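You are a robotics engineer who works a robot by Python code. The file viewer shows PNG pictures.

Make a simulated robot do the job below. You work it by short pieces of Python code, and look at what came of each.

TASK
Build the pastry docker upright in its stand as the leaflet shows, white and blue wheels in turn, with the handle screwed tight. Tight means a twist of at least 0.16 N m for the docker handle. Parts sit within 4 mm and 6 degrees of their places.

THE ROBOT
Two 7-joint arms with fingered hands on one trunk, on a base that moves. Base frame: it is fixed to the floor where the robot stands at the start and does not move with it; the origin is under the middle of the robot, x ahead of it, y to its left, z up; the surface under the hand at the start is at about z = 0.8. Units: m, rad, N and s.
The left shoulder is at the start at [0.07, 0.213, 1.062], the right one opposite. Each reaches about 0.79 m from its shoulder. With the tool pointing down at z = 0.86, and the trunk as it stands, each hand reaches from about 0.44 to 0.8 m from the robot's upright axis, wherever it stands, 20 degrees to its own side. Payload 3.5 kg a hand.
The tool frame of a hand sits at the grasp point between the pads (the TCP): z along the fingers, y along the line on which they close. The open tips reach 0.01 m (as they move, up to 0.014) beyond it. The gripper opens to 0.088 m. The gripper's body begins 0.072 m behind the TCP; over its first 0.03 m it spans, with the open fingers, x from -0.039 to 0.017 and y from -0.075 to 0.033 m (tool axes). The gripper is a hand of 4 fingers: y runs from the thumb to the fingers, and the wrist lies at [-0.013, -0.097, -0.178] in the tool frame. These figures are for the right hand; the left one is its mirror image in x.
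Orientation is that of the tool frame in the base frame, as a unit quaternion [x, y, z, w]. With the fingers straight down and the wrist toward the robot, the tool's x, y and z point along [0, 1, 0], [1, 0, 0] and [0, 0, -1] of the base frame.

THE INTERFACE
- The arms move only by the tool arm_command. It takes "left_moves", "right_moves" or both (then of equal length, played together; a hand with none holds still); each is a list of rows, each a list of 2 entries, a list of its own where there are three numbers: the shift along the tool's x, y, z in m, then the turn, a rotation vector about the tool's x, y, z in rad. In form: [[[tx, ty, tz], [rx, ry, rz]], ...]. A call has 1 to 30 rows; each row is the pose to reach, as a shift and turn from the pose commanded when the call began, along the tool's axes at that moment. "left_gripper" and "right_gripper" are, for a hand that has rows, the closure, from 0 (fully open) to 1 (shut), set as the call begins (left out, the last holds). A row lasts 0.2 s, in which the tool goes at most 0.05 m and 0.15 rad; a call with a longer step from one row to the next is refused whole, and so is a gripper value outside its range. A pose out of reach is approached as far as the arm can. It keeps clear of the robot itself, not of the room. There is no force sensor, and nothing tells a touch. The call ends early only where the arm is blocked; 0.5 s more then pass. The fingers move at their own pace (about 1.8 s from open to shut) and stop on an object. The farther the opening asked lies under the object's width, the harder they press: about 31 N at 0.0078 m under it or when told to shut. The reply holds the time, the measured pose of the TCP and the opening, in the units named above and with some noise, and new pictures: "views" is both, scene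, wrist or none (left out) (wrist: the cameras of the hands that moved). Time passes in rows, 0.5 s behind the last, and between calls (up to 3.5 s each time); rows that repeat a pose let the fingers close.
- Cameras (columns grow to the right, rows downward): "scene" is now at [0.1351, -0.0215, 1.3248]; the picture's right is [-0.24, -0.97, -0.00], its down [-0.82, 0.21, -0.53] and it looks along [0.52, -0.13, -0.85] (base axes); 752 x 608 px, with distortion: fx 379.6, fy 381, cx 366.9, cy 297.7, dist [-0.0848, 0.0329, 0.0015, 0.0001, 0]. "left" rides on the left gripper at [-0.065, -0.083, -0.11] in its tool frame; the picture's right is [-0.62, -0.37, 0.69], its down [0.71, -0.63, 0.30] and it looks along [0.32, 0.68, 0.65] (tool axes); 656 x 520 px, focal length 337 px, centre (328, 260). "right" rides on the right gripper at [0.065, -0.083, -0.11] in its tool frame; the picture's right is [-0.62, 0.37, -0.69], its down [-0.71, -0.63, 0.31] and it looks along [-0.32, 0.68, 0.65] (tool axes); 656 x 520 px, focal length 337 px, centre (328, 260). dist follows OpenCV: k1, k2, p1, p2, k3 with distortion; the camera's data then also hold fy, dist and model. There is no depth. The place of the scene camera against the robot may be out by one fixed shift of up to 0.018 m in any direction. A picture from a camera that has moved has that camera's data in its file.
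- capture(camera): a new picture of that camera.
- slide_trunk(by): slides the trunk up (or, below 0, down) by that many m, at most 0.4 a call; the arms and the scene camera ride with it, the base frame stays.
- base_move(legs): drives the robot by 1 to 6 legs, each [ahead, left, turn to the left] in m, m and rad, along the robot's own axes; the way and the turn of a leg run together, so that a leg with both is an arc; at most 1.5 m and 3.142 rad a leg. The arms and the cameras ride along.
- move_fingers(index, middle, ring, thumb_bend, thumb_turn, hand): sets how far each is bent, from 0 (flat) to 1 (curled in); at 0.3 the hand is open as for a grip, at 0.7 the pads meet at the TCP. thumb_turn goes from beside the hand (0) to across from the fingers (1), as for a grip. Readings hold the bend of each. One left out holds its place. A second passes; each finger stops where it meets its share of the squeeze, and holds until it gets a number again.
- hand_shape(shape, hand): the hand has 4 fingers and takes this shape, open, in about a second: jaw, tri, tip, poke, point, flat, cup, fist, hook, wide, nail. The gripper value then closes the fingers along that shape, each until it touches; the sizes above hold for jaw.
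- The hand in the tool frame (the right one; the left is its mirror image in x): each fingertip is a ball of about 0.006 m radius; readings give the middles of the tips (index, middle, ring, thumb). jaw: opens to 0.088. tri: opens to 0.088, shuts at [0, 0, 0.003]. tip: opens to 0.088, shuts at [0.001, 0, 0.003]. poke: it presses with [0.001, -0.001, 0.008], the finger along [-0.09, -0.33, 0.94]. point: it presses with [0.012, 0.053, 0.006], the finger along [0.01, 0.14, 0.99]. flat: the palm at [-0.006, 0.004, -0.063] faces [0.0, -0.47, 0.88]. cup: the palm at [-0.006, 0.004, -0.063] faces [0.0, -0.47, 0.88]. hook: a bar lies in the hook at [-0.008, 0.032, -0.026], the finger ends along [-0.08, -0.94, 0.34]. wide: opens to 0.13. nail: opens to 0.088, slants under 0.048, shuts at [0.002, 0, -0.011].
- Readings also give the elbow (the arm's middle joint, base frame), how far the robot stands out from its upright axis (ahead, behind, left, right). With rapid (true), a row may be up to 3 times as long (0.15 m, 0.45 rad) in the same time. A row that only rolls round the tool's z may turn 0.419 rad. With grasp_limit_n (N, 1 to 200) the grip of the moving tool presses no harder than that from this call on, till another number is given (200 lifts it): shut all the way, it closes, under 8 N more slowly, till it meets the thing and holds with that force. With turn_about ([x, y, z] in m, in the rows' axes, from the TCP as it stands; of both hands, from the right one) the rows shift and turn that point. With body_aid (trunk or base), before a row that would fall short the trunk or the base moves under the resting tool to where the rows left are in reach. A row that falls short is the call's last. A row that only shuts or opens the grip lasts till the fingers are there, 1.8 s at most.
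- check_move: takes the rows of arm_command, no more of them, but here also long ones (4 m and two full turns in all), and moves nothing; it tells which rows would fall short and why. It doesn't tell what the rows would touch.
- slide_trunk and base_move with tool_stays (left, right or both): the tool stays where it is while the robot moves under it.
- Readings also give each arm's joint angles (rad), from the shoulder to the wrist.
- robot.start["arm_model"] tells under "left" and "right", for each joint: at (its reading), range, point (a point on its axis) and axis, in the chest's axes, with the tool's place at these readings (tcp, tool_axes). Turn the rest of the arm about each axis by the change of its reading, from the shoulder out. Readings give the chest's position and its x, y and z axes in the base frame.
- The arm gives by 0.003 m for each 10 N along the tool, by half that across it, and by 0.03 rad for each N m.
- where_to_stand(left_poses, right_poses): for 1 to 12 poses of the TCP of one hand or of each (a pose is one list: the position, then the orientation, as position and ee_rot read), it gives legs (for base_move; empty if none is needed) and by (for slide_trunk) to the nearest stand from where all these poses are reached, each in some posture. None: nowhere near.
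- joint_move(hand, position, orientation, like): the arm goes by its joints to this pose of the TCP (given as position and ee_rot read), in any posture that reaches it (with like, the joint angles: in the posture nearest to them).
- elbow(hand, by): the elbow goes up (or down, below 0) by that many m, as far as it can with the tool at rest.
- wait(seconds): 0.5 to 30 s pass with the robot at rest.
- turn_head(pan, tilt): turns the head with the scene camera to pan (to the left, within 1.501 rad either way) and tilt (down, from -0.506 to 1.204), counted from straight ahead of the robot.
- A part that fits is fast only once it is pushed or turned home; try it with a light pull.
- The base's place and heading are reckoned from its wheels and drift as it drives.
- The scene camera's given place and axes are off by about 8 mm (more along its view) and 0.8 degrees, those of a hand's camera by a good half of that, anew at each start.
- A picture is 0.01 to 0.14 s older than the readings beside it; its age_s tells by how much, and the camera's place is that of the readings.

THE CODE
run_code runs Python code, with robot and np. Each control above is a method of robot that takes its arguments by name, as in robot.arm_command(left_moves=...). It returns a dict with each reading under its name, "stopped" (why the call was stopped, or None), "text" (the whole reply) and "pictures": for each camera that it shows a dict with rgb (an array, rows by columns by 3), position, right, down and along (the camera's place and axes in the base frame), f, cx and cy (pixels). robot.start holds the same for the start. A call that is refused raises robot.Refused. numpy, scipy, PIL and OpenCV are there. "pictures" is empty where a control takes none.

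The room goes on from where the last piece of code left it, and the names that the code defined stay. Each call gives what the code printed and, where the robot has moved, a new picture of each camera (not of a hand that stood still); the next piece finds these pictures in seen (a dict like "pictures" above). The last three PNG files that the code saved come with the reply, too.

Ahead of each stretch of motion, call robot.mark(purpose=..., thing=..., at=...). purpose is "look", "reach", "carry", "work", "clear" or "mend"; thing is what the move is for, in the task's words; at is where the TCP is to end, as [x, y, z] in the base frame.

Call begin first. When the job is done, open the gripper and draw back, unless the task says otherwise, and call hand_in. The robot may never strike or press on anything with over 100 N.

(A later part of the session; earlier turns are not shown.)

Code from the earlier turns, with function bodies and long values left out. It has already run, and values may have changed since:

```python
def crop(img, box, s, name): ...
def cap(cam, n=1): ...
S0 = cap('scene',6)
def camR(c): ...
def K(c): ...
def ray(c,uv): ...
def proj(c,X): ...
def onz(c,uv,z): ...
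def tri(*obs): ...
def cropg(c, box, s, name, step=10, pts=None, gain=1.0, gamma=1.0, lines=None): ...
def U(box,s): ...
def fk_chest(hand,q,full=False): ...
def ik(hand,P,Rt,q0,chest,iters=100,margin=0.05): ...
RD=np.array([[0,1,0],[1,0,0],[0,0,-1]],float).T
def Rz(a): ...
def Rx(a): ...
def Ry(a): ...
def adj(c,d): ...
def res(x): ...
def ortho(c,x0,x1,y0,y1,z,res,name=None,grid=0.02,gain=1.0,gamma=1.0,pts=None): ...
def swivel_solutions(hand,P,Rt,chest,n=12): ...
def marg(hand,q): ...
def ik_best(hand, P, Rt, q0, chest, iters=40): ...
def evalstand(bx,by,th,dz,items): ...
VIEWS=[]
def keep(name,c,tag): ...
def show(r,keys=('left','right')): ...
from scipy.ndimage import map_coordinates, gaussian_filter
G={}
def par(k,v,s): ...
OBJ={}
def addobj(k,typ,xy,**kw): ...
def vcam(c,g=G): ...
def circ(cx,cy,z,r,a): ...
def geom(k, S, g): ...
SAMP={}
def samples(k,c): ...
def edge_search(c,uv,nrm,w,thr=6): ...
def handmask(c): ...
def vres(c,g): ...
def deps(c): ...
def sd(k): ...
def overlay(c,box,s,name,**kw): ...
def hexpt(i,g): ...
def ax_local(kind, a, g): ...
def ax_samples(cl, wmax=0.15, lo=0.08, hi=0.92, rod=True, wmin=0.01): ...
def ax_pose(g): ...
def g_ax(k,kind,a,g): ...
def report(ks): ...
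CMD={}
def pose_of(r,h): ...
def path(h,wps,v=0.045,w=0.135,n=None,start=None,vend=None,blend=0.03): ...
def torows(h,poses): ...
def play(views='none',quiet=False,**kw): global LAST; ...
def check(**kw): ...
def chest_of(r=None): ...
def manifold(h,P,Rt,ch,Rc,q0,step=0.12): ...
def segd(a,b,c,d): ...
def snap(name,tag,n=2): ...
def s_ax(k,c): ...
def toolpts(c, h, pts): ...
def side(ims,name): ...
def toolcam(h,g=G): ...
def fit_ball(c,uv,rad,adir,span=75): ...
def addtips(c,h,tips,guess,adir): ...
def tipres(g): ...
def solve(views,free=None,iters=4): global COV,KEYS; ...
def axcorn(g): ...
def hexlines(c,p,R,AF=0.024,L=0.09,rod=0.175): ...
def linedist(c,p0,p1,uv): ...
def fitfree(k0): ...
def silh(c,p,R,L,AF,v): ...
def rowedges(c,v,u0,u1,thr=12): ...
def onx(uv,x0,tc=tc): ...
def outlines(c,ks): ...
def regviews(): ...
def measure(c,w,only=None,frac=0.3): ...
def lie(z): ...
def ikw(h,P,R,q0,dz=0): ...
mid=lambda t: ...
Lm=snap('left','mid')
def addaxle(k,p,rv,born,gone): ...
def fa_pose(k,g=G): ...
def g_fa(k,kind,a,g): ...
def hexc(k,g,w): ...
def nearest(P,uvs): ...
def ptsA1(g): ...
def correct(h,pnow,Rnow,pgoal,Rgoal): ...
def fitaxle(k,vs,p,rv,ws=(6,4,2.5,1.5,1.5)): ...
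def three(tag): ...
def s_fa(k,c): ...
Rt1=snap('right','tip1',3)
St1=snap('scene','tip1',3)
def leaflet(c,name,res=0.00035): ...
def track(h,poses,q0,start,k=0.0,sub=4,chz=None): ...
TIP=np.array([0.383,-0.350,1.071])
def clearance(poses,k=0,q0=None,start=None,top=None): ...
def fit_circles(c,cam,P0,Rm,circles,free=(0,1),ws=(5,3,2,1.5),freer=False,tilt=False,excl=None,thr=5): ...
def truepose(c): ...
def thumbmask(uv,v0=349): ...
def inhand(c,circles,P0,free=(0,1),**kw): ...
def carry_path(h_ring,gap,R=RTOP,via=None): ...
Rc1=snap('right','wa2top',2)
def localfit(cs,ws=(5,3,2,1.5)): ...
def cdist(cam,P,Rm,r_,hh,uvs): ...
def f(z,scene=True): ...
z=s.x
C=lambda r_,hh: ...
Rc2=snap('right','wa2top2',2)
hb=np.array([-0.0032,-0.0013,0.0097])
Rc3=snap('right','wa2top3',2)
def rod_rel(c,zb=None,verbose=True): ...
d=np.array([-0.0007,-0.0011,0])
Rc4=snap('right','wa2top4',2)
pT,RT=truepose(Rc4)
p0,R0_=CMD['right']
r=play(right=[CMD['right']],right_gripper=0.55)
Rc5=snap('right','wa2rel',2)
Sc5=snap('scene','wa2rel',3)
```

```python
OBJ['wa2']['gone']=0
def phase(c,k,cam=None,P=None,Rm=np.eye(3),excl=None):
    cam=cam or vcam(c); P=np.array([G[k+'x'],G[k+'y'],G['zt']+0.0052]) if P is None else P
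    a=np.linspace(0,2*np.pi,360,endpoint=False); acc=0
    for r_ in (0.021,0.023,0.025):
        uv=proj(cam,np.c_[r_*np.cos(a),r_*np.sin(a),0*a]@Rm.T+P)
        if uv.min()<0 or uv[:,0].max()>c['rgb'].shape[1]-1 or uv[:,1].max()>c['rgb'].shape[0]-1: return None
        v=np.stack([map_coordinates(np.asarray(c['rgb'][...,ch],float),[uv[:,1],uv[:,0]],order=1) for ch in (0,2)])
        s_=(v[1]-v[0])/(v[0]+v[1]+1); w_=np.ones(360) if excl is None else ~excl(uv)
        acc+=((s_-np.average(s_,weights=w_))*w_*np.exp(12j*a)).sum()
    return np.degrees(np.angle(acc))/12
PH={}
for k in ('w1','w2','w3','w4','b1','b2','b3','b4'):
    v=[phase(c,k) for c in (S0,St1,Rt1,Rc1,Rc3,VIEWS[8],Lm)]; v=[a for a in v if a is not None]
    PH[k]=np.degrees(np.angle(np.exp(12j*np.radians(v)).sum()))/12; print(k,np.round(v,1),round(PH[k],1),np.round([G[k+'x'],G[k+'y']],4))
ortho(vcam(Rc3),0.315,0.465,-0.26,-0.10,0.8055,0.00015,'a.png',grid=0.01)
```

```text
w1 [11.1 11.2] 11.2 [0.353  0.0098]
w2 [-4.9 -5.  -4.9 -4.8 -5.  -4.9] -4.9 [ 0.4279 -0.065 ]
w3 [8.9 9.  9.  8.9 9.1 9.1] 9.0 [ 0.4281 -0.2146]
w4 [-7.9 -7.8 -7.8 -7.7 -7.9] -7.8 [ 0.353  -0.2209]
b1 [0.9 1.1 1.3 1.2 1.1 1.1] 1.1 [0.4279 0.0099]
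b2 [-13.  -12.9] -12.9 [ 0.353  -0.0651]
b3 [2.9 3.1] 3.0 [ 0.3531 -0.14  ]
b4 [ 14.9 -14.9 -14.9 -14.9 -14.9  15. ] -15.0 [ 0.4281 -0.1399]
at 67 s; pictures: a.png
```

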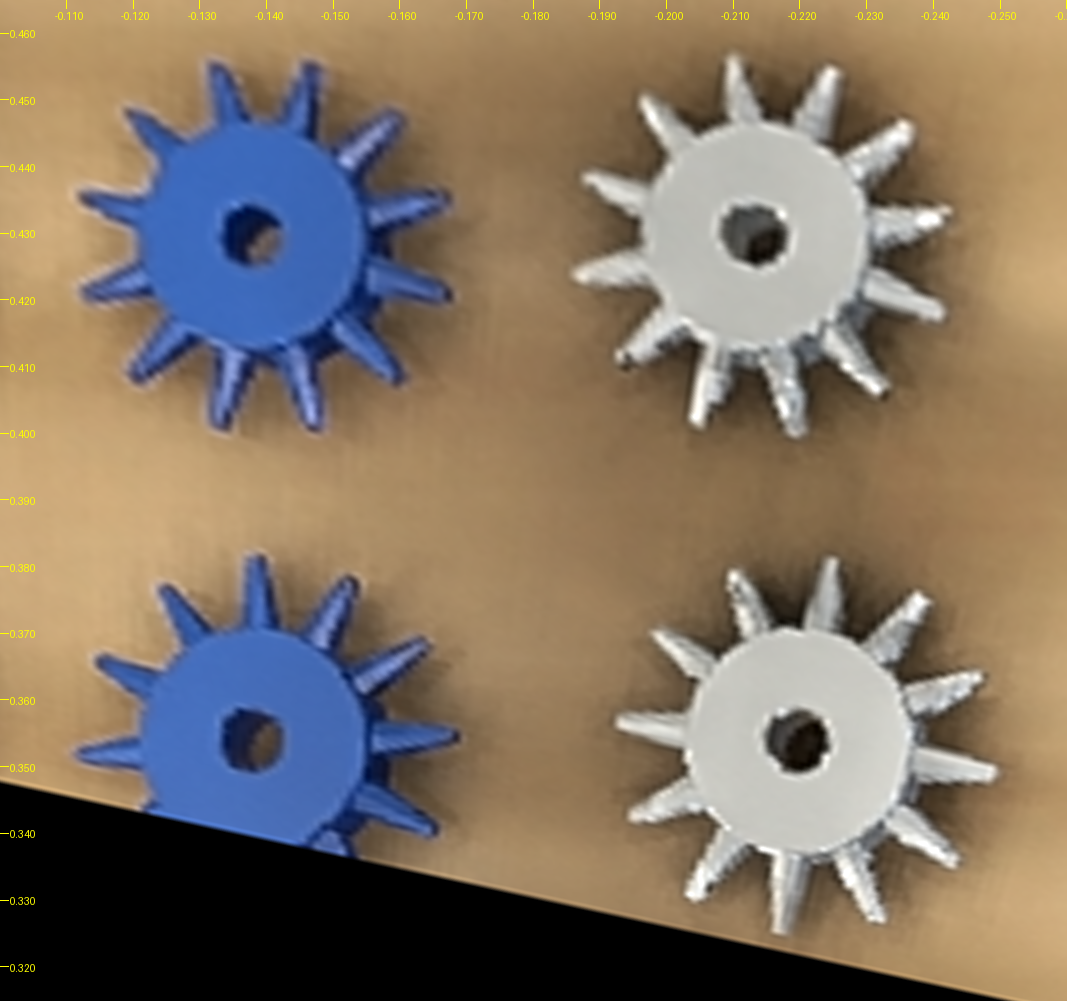

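```python
def reach_path(tg,Rg,zsafe=1.097,v=0.045):
    p0,R0_=CMD['right']; tg=np.array(tg); d=tg-p0; d[2]=0; L=np.linalg.norm(d); u=d/L
    a=np.array([p0[0],p0[1],zsafe+0.008]); b=p0+u*0.075; b[2]=zsafe
    c=tg.copy(); c[2]=0.90 if L>0.2 else 0.97
    m=tg-u*min(0.3*L,L-0.1); m[2]=1.0
    w_=[(a,R0_),(b,None)]+([(m,Rg)] if L>0.2 else [])+[(c,Rg),(tg+[0,0,0.03],Rg)]
    ps=path('right',w_,v=v,blend=0.025,n=None)
    return ps[:-1]+[(tg+[0,0,0.02],Rg),(tg+[0,0,0.006],Rg),(tg,Rg)]
def wheel_pose(k,psi0=30):
    psi=PH[k]+7.5; psi+=30*round((psi0-psi)/30); R=Rz(psi)@RD
    return np.array([G[k+'x'],G[k+'y'],0.8095])-R@[0.0033,0,0],R,psi
tg,Rg,psi=wheel_pose('w4'); print(tg,psi)
ps=reach_path(tg+[0,0,0.004],Rg); print(len(ps),clearance(ps,0.3)[0]); print(np.round([a[0] for a in ps],3)); check(right=ps);
```

```text
[ 0.3546 -0.2238  0.8095] 29.678973905884092
13 min arm-axle 0.125, end q [ 1.67  0.94  0.88  2.13  0.35  0.47 -1.38] elbow [ 0.16 -0.48  1.17] margin 0.19 err 0.0001
[[ 0.383 -0.346  1.069]
 [ 0.38  -0.335  1.103]
 [ 0.371 -0.295  1.1  ]
 [ 0.364 -0.265  1.079]
 [ 0.361 -0.251  1.041]
 [ 0.358 -0.237  1.003]
 [ 0.355 -0.224  0.965]
 [ 0.355 -0.224  0.924]
 [ 0.355 -0.224  0.884]
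 [ 0.355 -0.224  0.856]
 [ 0.355 -0.224  0.834]
 [ 0.355 -0.224  0.82 ]
 [ 0.355 -0.224  0.814]]
every row is in reach
right fingertips at the last pose, as now bent (base frame): [[0.372, -0.205, 0.81], [0.38, -0.218, 0.81], [0.36, -0.245, 0.86], [0.331, -0.237, 0.811]]
at 67 s; pictures: scene
```

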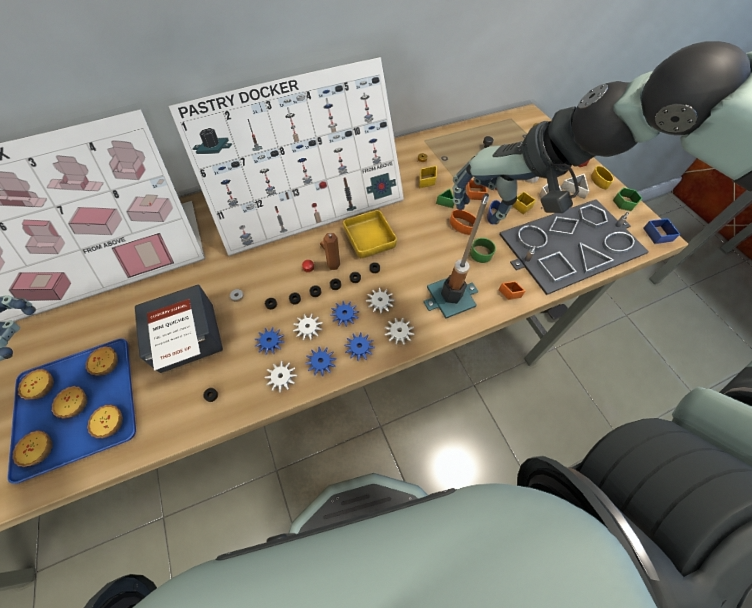

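```python
robot.mark(purpose='reach',thing='white wheel',at=[float(a) for a in tg])
r=play(right=ps,right_gripper=0.29)
print(r['right_fingertips'])
Rw=snap('right','w4near',2); Rw['skip']=('wa1','wa2','A7'); localfit([Rw])
pT,RT=truepose(Rw); print([k for k,*_ in Rw['M']],'true-cmd',pT-CMD['right'][0],'wheel in tool',RT.T@(np.array([G['w4x'],G['w4y'],G['zt']+0.009])-pT))
cropg(Rw,(200,210,420,470),5,'a.png',gain=1.2,step=20)
```

```text
right t 70.3 at [ 0.3544 -0.2221  0.8117] err mm [-0.2  1.7 -1.8] rot mrad [-2.  1.  3.] w 0.0616 q [1.653, 0.956, 0.89, 2.14, 0.351, 0.473, -1.395] elb [0.1537, -0.4837, 1.1681] chest z 1.1689
[[0.0074, 0.0368, 0.0034], [-0.0083, 0.0375, 0.0033], [-0.0206, -0.0059, -0.0463], [-0.0002, -0.0379, 0.0033]]
['s1', 's2', 's3', 's4', 'b2', 'b3', 'w2', 'b4'] true-cmd [-0.0002  0.0012 -0.0005] wheel in tool [ 0.0022 -0.0004  0.0029]
at 70 s; pictures: scene, right, a.png
```

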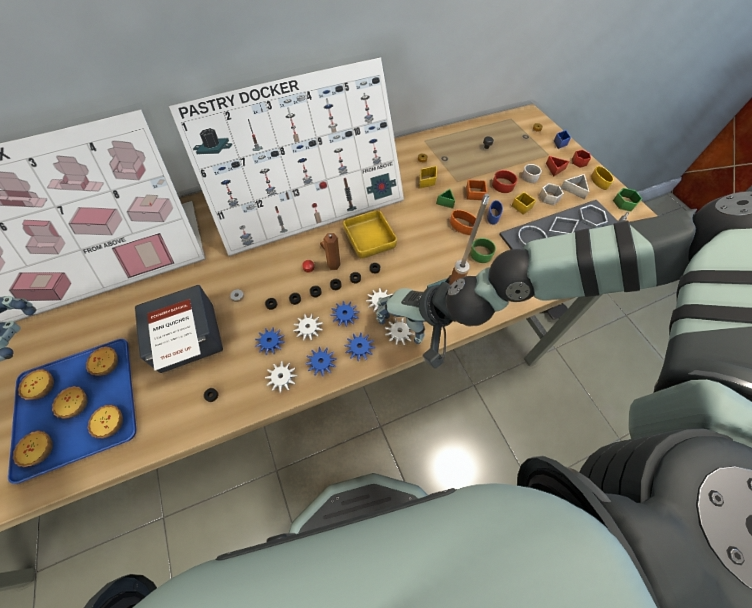

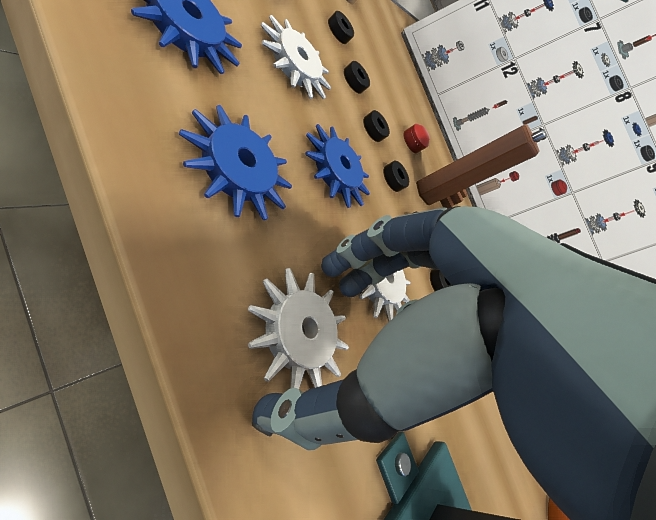

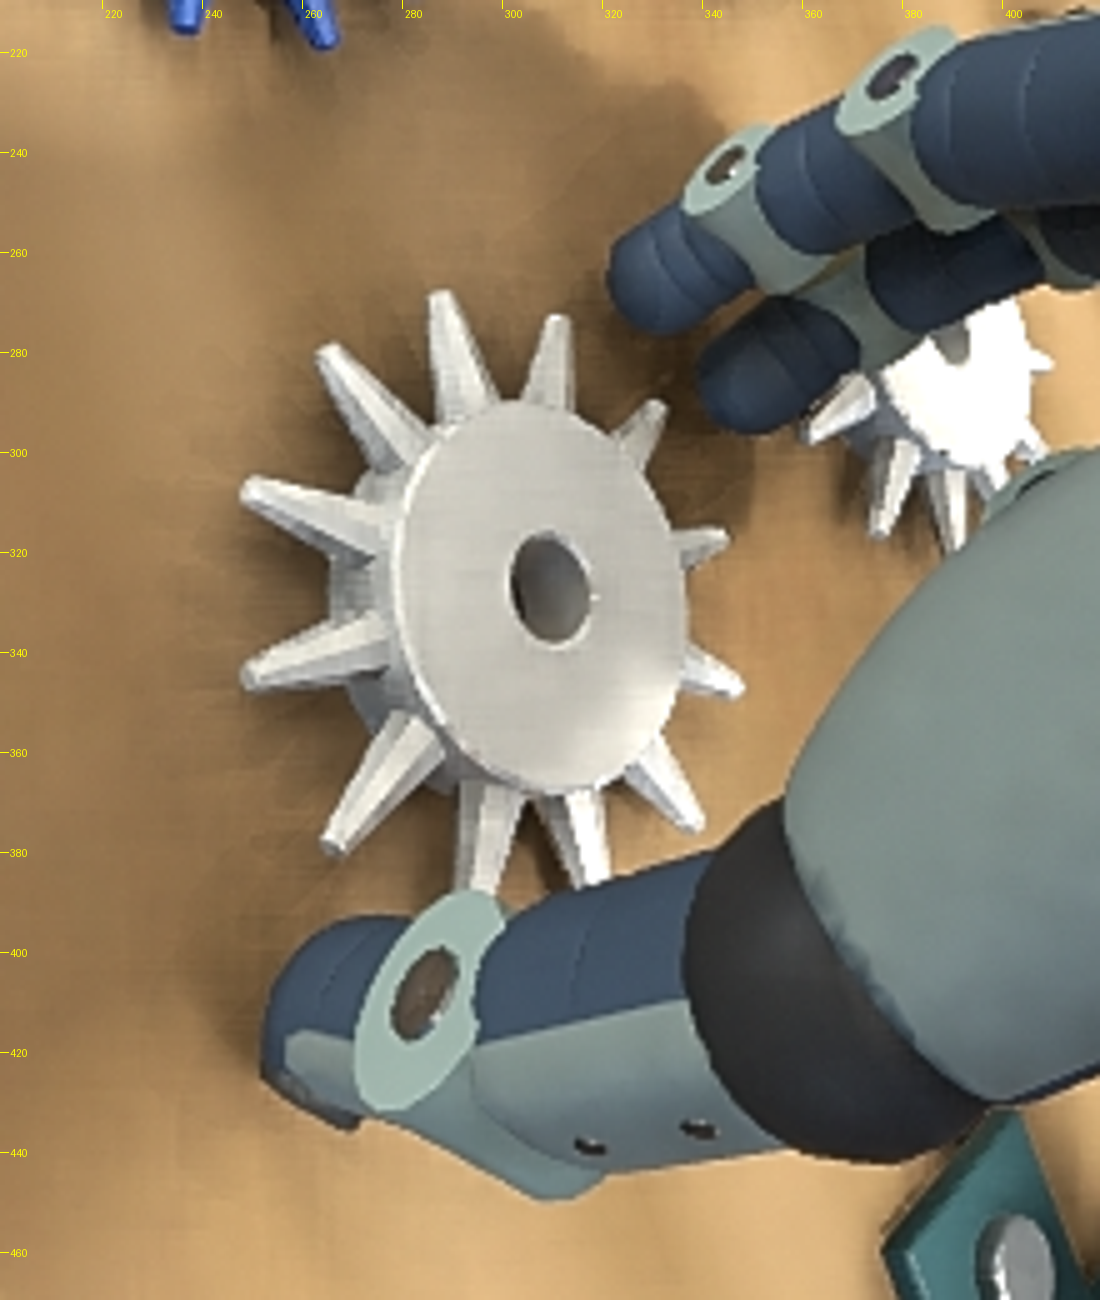

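```python
WHC=[(0.0166,0,0,360),(0.0046,0,0,360)]
print(inhand(Rw,WHC,[0.0022,-0.0004,0.0025],free=(0,1),freer=True)[:4:2], inhand(Rw,WHC,[0.0022,-0.0004,0.0025],free=(0,1,2))[0])
p0,R0_=CMD['right']; g_=p0+R0_@[-0.001,-0.0003,0.0034]
r=play(right=[(g_,R0_)]*6,right_gripper=1.0,grasp_limit_n=5)
print(r['right_fingertips'])
Rw2=snap('right','w4grip',2); Rw2['skip']=('wa1','wa2','A7','w4'); localfit([Rw2]); print(truepose(Rw2)[0])
cropg(Rw2,(220,240,400,440),6,'a.png',gain=1.2,step=20)
```

```text
(array([ 0.0026, -0.0007,  0.0025]), array([0.0169, 0.0046])) [ 0.0036 -0.002   0.0006]
right t 72.0 at [ 0.3541 -0.2222  0.8092] err mm [-0.7  2.6 -0.9] rot mrad [-3. -1.  3.] w 0.0376 q [1.648, 0.955, 0.888, 2.135, 0.342, 0.473, -1.401] elb [0.1541, -0.4808, 1.1671] chest z 1.1689
[[0.0073, 0.0234, 0.0034], [-0.0084, 0.0232, 0.0034], [-0.0212, -0.005, -0.0484], [-0.0002, -0.0267, 0.0041]]
[ 0.3547 -0.2231  0.8112]
at 72 s; pictures: scene, right, a.png
```

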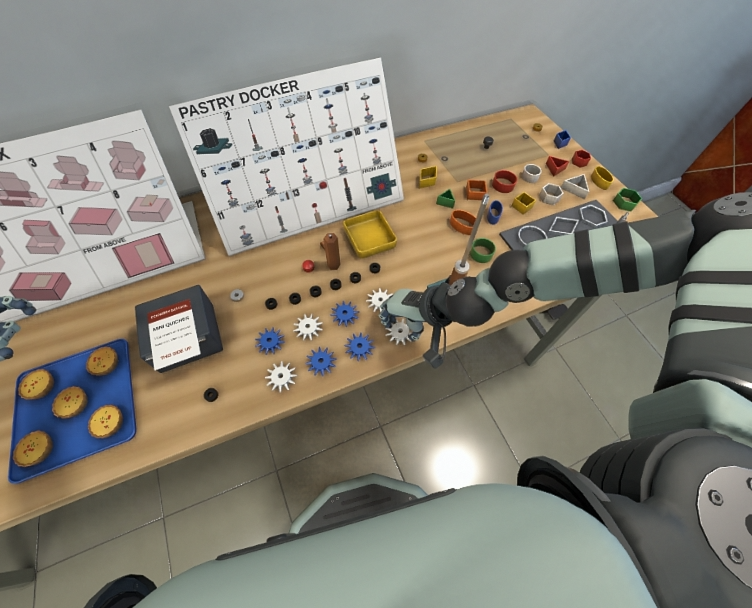

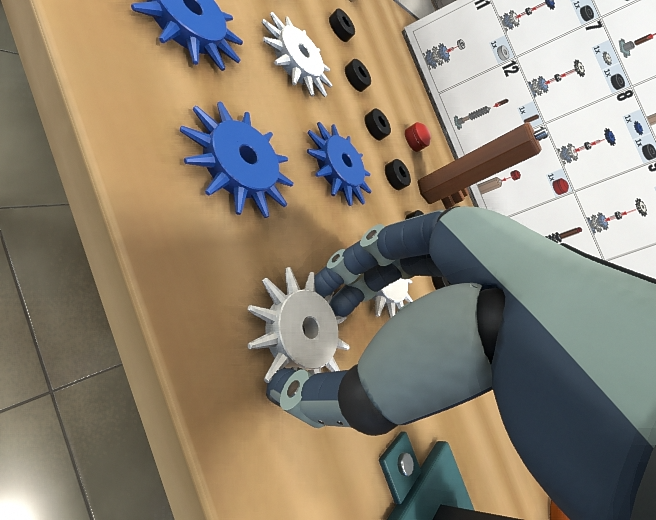

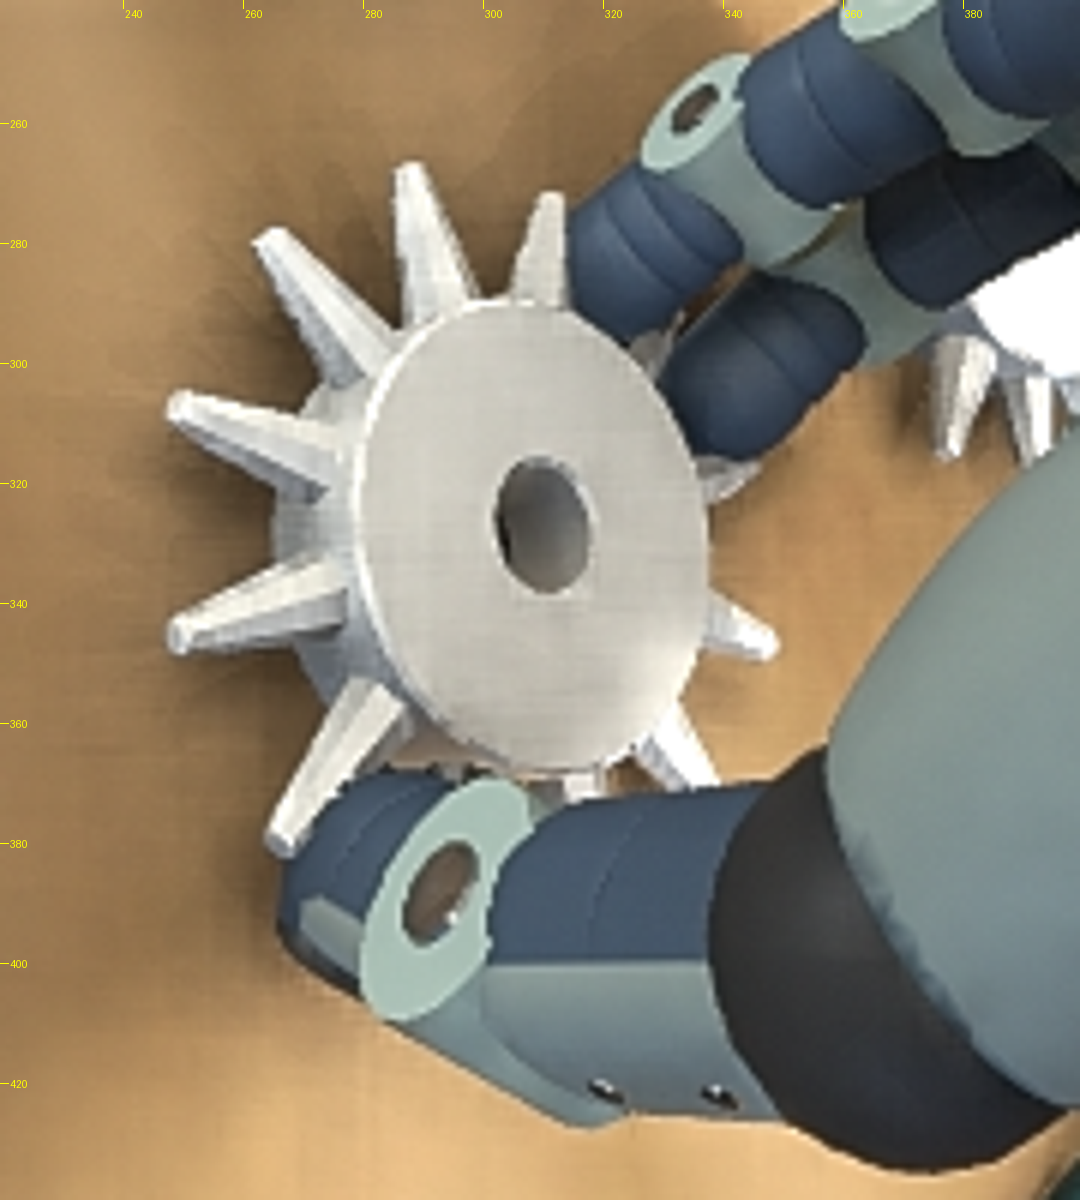

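```python
OBJ['w4']['gone']=Rw2['vid']
WHC=[(0.0169,0,0,360),(0.0046,0,0,360)]
vm=lambda v0:(lambda uv:uv[:,1]>v0)
Pw0=inhand(Rw2,WHC,[0.003,-0.001,0.0005],free=(0,1),excl=vm(364))[0]; print(Pw0,inhand(Rw2,WHC,[0.003,-0.001,0.0005],free=(0,1,2),excl=vm(364))[0])
def carry(hb,R,gap=0.009,bias=(0,0.001,0)):
    p0,R0_=CMD['right']; end=TIP+[0,0,gap]-R@hb+bias; d=end-p0; d[2]=0; L=np.linalg.norm(d); u=d/L
    a=np.array([p0[0],p0[1],0.90 if L>0.2 else 0.97]); m=p0+u*min(0.3*L,L-0.11); m[2]=1.01
    b=end-u*0.085; b[2]=end[2]+0.012
    w_=[(a,R0_)]+([(m,None)] if L>0.2 else [])+[(b,R),(end+[0,0,0.012],R)]
    ps=[(p0+[0,0,0.008],R0_)]+path('right',w_,blend=0.025,start=(p0+[0,0,0.008],R0_))
    return ps+[(end+[0,0,0.004],R),(end,R)]
RW=Rz(37.5)@RD
ps=carry(Pw0+[0,0,0.010],RW); print(len(ps),clearance(ps,0.3)[0]); print(np.round([a[0] for a in ps],3))
robot.mark(purpose='carry',thing='white wheel',at=[0.383,-0.35,1.05])
r=play(right=ps); print(r['right_fingertips'])
Rw3=snap('right','w4top',2); Rw3['skip']=('wa1','wa2')
def s_fa(k,c):
    p,R=fa_pose(k); S=ax_samples((c['position']-p)@R,wmax=WMAX,wmin=WMIN,lo=0.1,hi=0.45); return S[S[:,0]>=1000]
SAMP['fa']=s_fa; WMIN,WMAX=0.02,0.135
localfit([Rw3]); pT,RT=truepose(Rw3)
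for kw in (dict(free=(0,1)),dict(free=(0,1,2)),dict(free=(0,1,2),tilt=True)):
    P,Rm,rad,e,pp=inhand(Rw3,WHC,Pw0,excl=vm(364),**kw); print(P,Rm[:,2],e,'ring-tip',pT+RT@(P+Rm[:,2]*0.01)-TIP)
overlay(Rw3,(0,150,400,450),3.4,'a.png',gain=1.2); cropg(Rw3,(220,240,400,440),6,'b.png',gain=1.2,step=20,pts=pp)
```

```text
[ 0.0035 -0.002   0.0005] [ 0.0033 -0.0017  0.0008]
13 min arm-axle 0.125, end q [ 2.42  1.15  1.06  1.85  1.07 -0.43 -1.5 ] elbow [ 0.06 -0.5   1.27] margin 0.20 err 0.0001
[[ 0.355 -0.225  0.818]
 [ 0.355 -0.225  0.844]
 [ 0.355 -0.225  0.887]
 [ 0.355 -0.225  0.931]
 [ 0.355 -0.227  0.974]
 [ 0.359 -0.24   1.015]
 [ 0.362 -0.253  1.056]
 [ 0.366 -0.268  1.097]
 [ 0.376 -0.309  1.102]
 [ 0.383 -0.338  1.102]
 [ 0.387 -0.351  1.102]
 [ 0.387 -0.351  1.094]
 [ 0.387 -0.351  1.09 ]]
right t 75.1 at [ 0.3875 -0.3521  1.0903] err mm [ 0.8 -1.5 -0.2] rot mrad [-3.  4.  1.] w 0.0001 q [2.435, 1.157, 1.058, 1.85, 1.079, -0.443, -1.513] elb [0.0632, -0.5027, 1.2677] chest z 1.1686
[[0.0065, 0.0019, 0.0031], [-0.0067, 0.0022, 0.0031], [-0.0211, -0.0055, -0.0484], [-0.0002, -0.0052, 0.0023]]
[ 0.0022 -0.0032  0.0005] [0. 0. 1.] 0.9775530162935812 ring-tip [-0.0005 -0.0017  0.0097]
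[ 0.0047 -0.0065 -0.0044] [0. 0. 1.] 0.5328287095843274 ring-tip [-0.0046 -0.0017  0.0146]
[ 0.0043 -0.0059 -0.0038] [-0.0561 -0.0071  0.9984] 0.5279103701658907 ring-tip [-0.0037 -0.0021  0.014 ]
at 75 s; pictures: scene, right, a.png, b.png
```

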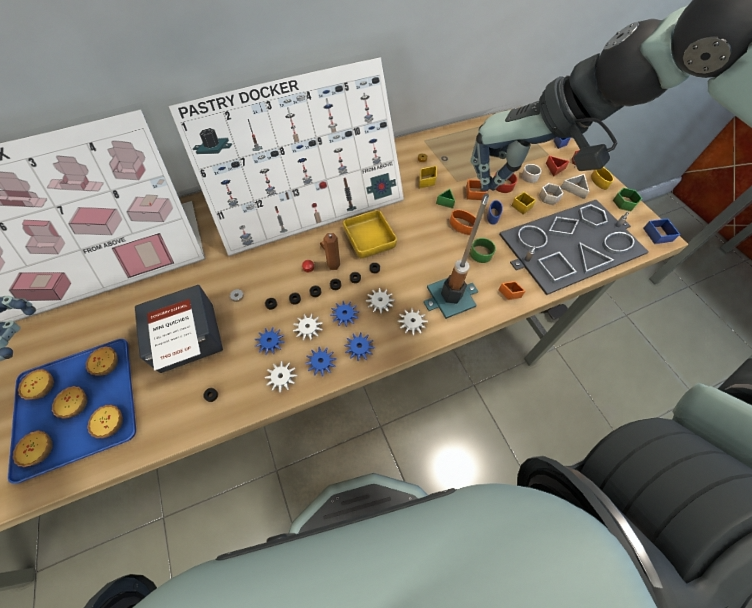

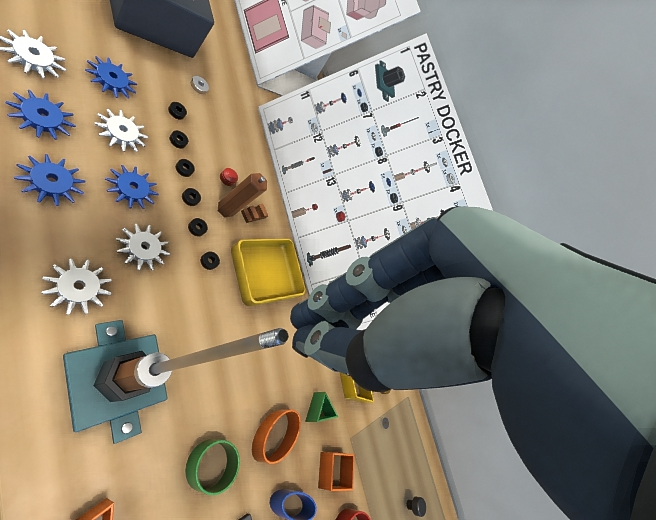

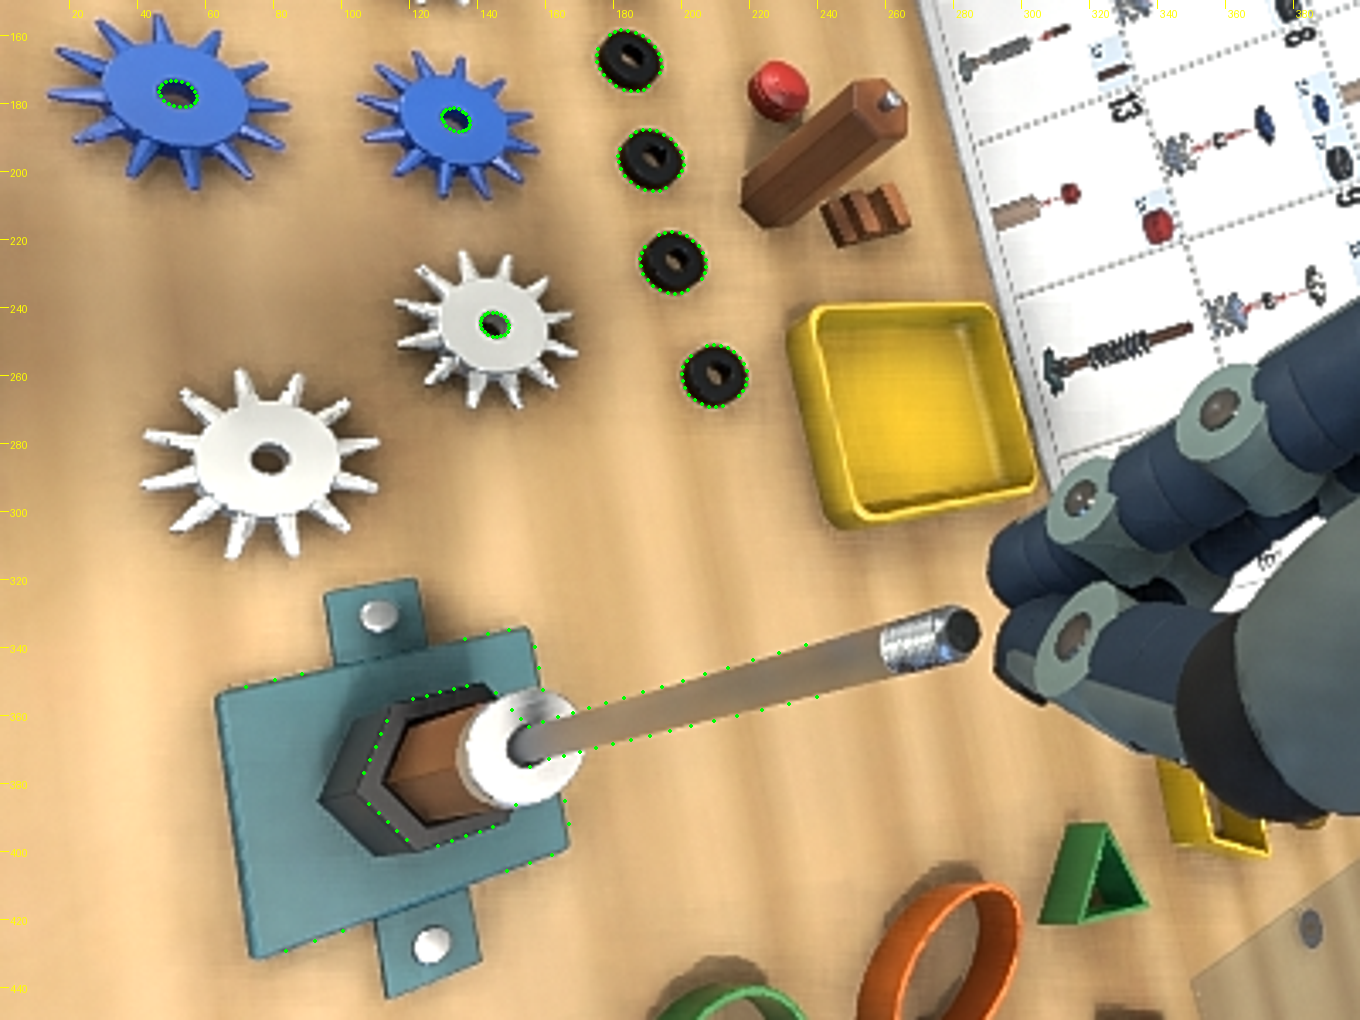

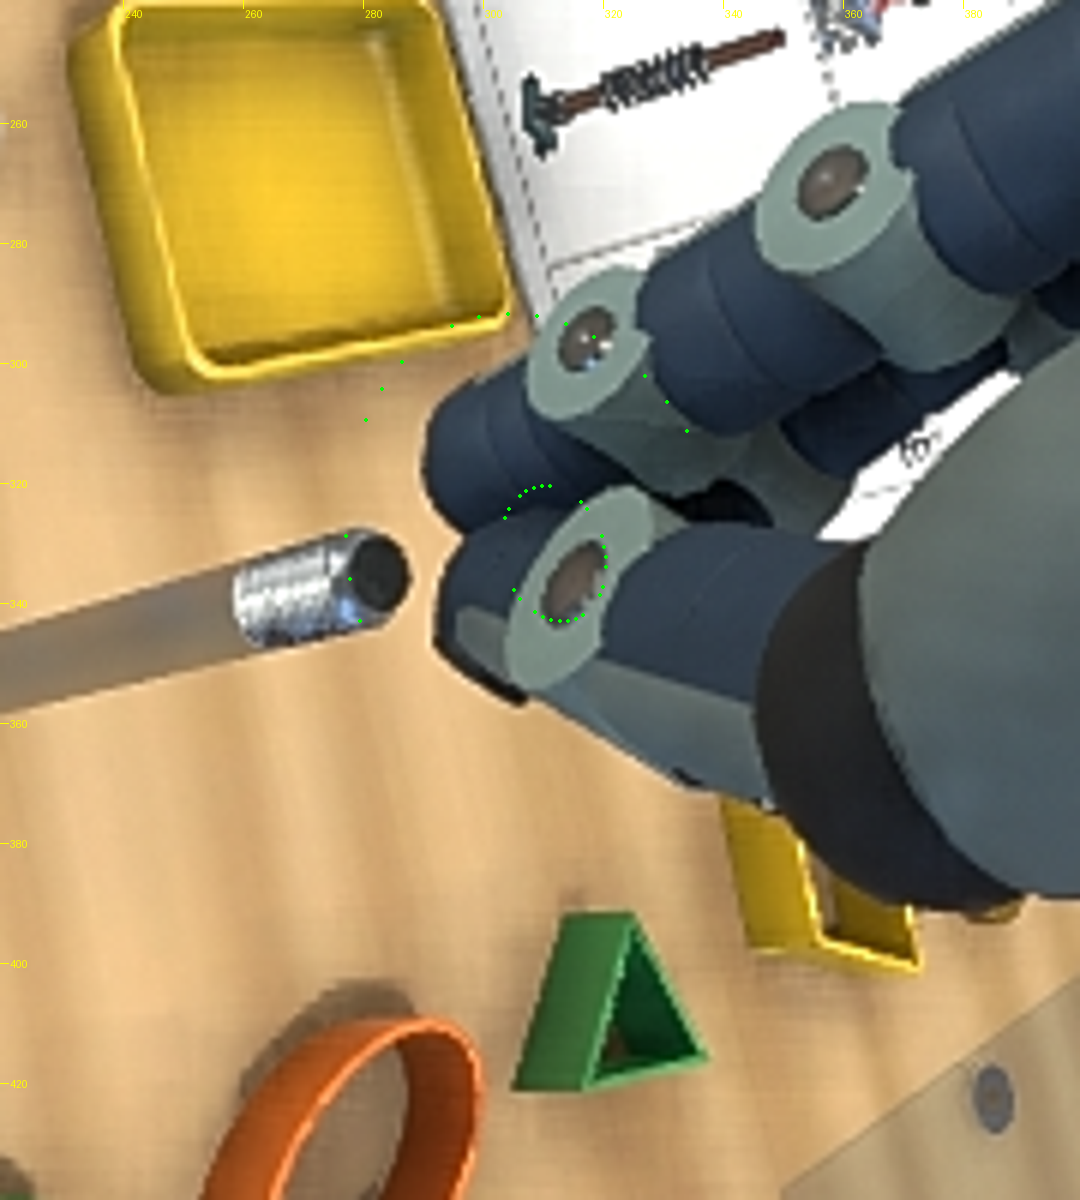

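```python
Sw3=snap('scene','w4fell',3); Sw3['skip']=('wa1','wa2'); localfit([Sw3])
cq=vcam(Rw3); P=onz(cq,(78.6,284.3),G['zt']+0.0095)
P,_,rad,e,pp=fit_circles(Rw3,cq,P,np.eye(3),WHC); print(P,e)
Ps=fit_circles(Sw3,vcam(Sw3),P,np.eye(3),WHC,ws=(2,1.5))[0]; print(Ps)
addobj('w5','wh',P[:2]); OBJ['w5']['born']=Rw3['vid']
PH['w5']=phase(Rw3,'w5'); print(PH['w5'],phase(Sw3,'w5'))
for psi0 in (0,15,35):
    tg,Rg,psi=wheel_pose('w5',psi0)
    p0,R0_=CMD['right']
    ps=path('right',[(np.array([tg[0]-0.005,tg[1]+0.005,1.095]),Rg),(tg+[0,0,0.03],Rg)],blend=0.025)
    print(tg,psi,len(ps),clearance(ps,0.3)[0])
```

```text
[ 0.3618 -0.2533  0.8106] 0.20309559587582038
[ 0.3618 -0.2529  0.8106]
6.647015445131406 6.731420558050356
[ 0.3626 -0.2565  0.8095] 14.147015445131405 11 min arm-axle 0.125, end q [ 1.77  0.99  0.87  2.19  0.5   0.58 -1.08] elbow [ 0.14 -0.49  1.19] margin 0.16 err 0.0002
[ 0.3626 -0.2565  0.8095] 14.147015445131405 11 min arm-axle 0.125, end q [ 1.77  0.99  0.87  2.19  0.5   0.58 -1.08] elbow [ 0.14 -0.49  1.19] margin 0.16 err 0.0002
[ 0.3641 -0.2556  0.8095] 44.1470154451314 10 min arm-axle 0.081, end q [ 1.77  1.04  0.88  2.04  0.41  0.11 -1.64] elbow [ 0.13 -0.5   1.18] margin 0.33 err 0.0002
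at 75 s; pictures: none, as the robot has not moved
```

```python
tg,Rg,psi=wheel_pose('w5',15)
robot.mark(purpose='mend',thing='white wheel',at=[float(a) for a in tg])
t1=tg+[0,-0.001,0.004]
ps=path('right',[(np.array([tg[0]-0.005,tg[1]+0.005,1.097]),Rg),(t1+[0,0,0.03],Rg)],blend=0.025)
ps=ps[:-1]+[(t1+[0,0,0.02],Rg),(t1+[0,0,0.006],Rg),(t1,Rg)]
r=play(right=ps,right_gripper=0.33)
Rw=snap('right','w5near',2); Rw['skip']=('wa1','wa2','A7','w5'); localfit([Rw])
pT,RT=truepose(Rw); print([k for k,*_ in Rw['M']],'true',pT,'true-cmd',pT-CMD['right'][0])
Pn=inhand(Rw,WHC,RT.T@(np.array([G['w5x'],G['w5y'],G['zt']+0.0098])-pT),free=(0,1))[0]; print(Pn,inhand(Rw,WHC,Pn,free=(0,1,2))[0])
```

```text
right t 78.2 at [ 0.364  -0.2593  0.8125] err mm [ 1.4 -1.8 -1. ] rot mrad [-1. -4.  1.] w 0.0588 q [1.677, 0.995, 0.873, 2.145, 0.398, 0.606, -1.178] elb [0.1433, -0.4886, 1.1667] chest z 1.1684
['s3', 's4', 's5', 's6', 'b3', 'b4', 'w3', 'st'] true [ 0.3648 -0.2589  0.8145] true-cmd [ 0.0022 -0.0014  0.001 ]
[ 0.0068 -0.0018  0.0036] [ 0.0063 -0.0012  0.0044]
at 78 s; pictures: scene, right
```

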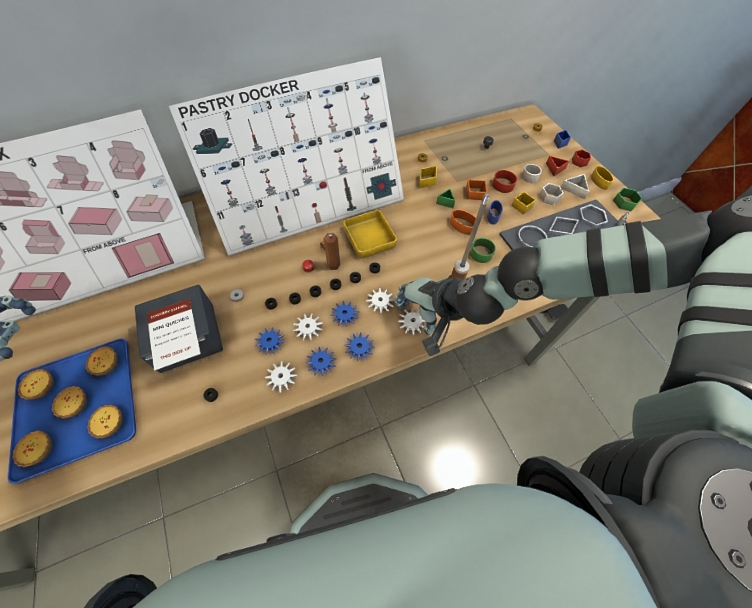

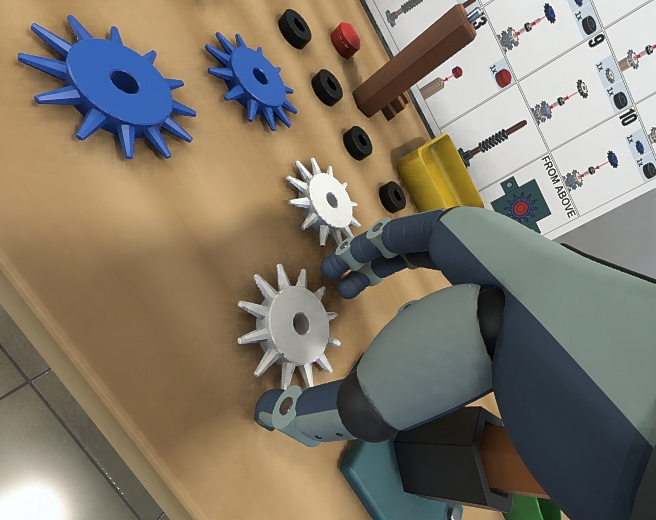

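```python
p0,R0_=CMD['right']; g_=p0+R0_@[0.0023,-0.0011,0.0065]
r=play(right=[(p0+R0_@[0.0023,-0.0011,0.003],R0_)]+[(g_,R0_)]*5,right_gripper=1.0,grasp_limit_n=5); print(r['right_fingertips'])
Rw2=snap('right','w5grip',2); Rw2['skip']=('wa1','wa2','A7','w5'); localfit([Rw2]); print(truepose(Rw2)[0])
r=robot.wait(seconds=1.0); LAST=r; print(r['right_gripper_width'],r['right_fingertips'],r['right_position'])
Rw2b=snap('right','w5grip2',2); Rw2b['M']=[]
for c in (Rw2,Rw2b): print(inhand(c,WHC,[0.0033,0,-0.001],free=(0,1,2),tilt=True,excl=vm(362))[:2])
side([cropg(c,(235,250,375,420),5,None,gain=1.2,step=20) for c in (Rw2,Rw2b)],'a.png')
```

```text
right t 79.8 at [ 0.362  -0.2541  0.81  ] err mm [1.  1.4 3. ] rot mrad [-1. -7. -0.] w 0.0374 q [1.663, 0.986, 0.869, 2.147, 0.377, 0.623, -1.183] elb [0.1478, -0.484, 1.1667] chest z 1.1684
[[0.007, 0.0222, 0.0043], [-0.0069, 0.022, 0.0031], [-0.0208, -0.0065, -0.0471], [-0.0006, -0.0299, 0.0031]]
[ 0.363  -0.2543  0.811 ]
0.0361 [[0.0072, 0.0212, 0.0028], [-0.0071, 0.0211, 0.0034], [-0.0207, -0.006, -0.0527], [-0.0001, -0.0277, 0.0022]] [0.3626, -0.2544, 0.81]
(array([ 0.0034, -0.0033,  0.0009]), array([[ 1.    ,  0.0018,  0.0021],
       [-0.0018,  1.    , -0.0046],
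       [-0.0021,  0.0046,  1.    ]]))
(array([ 0.0029, -0.0026,  0.0013]), array([[ 1.    , -0.0004, -0.0066],
       [ 0.0004,  1.    ,  0.0074],
       [ 0.0066, -0.0074,  1.    ]]))
at 81 s; pictures: scene, right, a.png
```

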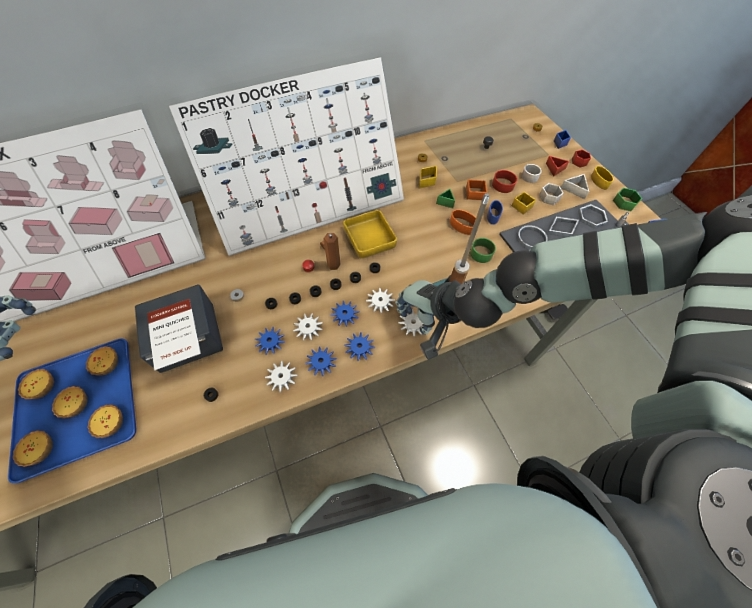

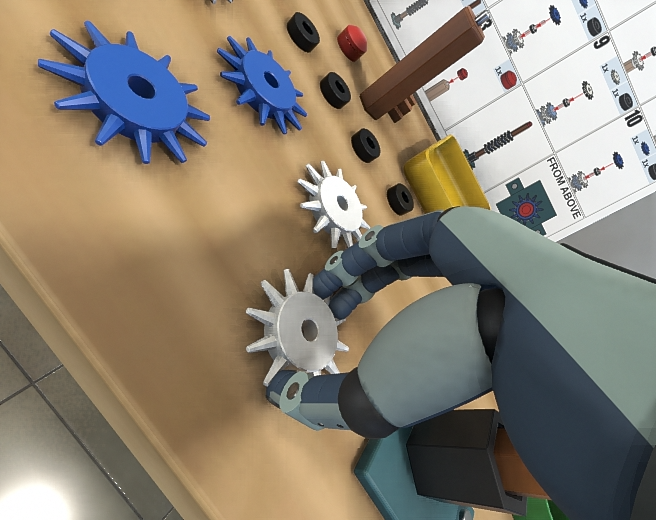

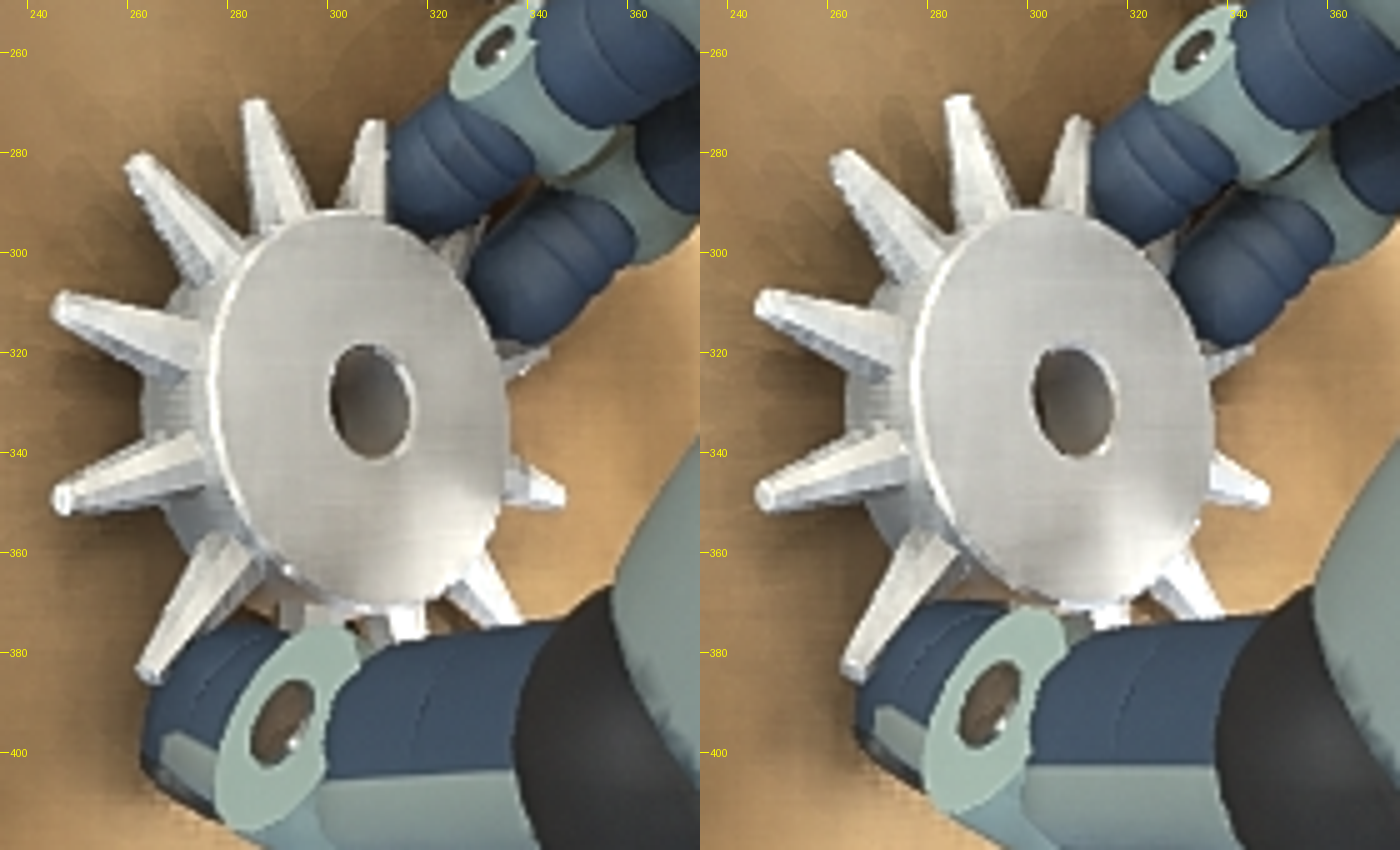

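```python
p0,R0_=CMD['right']; g_=p0+[0,0,0.0018]
r=play(right=[(g_,R0_)]*4,right_gripper=1.0,grasp_limit_n=14); print(r['right_fingertips'])
Rw2=snap('right','w5grip3',2); Rw2['M']=[]
r=robot.wait(seconds=0.7); LAST=r; print(r['right_gripper_width'],r['right_fingertips'],r['right_position'])
Rw2b=snap('right','w5grip4',2); Rw2b['M']=[]
for c in (Rw2,Rw2b): 
    o=inhand(c,WHC,[0.003,-0.002,0.001],free=(0,1,2),tilt=True,excl=vm(360)); print(o[0],o[1][:,2])
side([cropg(c,(235,250,375,420),5,None,gain=1.2,step=20) for c in (Rw2,Rw2b)],'a.png')
```

```text
right t 81.9 at [ 0.3606 -0.2548  0.8128] err mm [-0.4  0.7  4. ] rot mrad [ 1. -6. -0.] w 0.0273 q [1.67, 0.988, 0.871, 2.152, 0.387, 0.62, -1.176] elb [0.1435, -0.4859, 1.1681] chest z 1.1687
[[0.0076, 0.0168, 0.0036], [-0.007, 0.0171, 0.0031], [-0.0216, -0.0033, -0.0547], [0.0004, -0.0225, 0.0021]]
0.0259 [[0.0075, 0.0157, 0.0027], [-0.0057, 0.0168, 0.0035], [-0.0216, -0.0033, -0.0547], [0.0004, -0.0225, 0.0021]] [0.3609, -0.2551, 0.8129]
[ 0.0027 -0.0032  0.0035] [-0.002  -0.0063  1.    ]
[ 0.0029 -0.0035  0.0035] [ 0.003  -0.0027  1.    ]
at 83 s; pictures: scene, right, a.png
```

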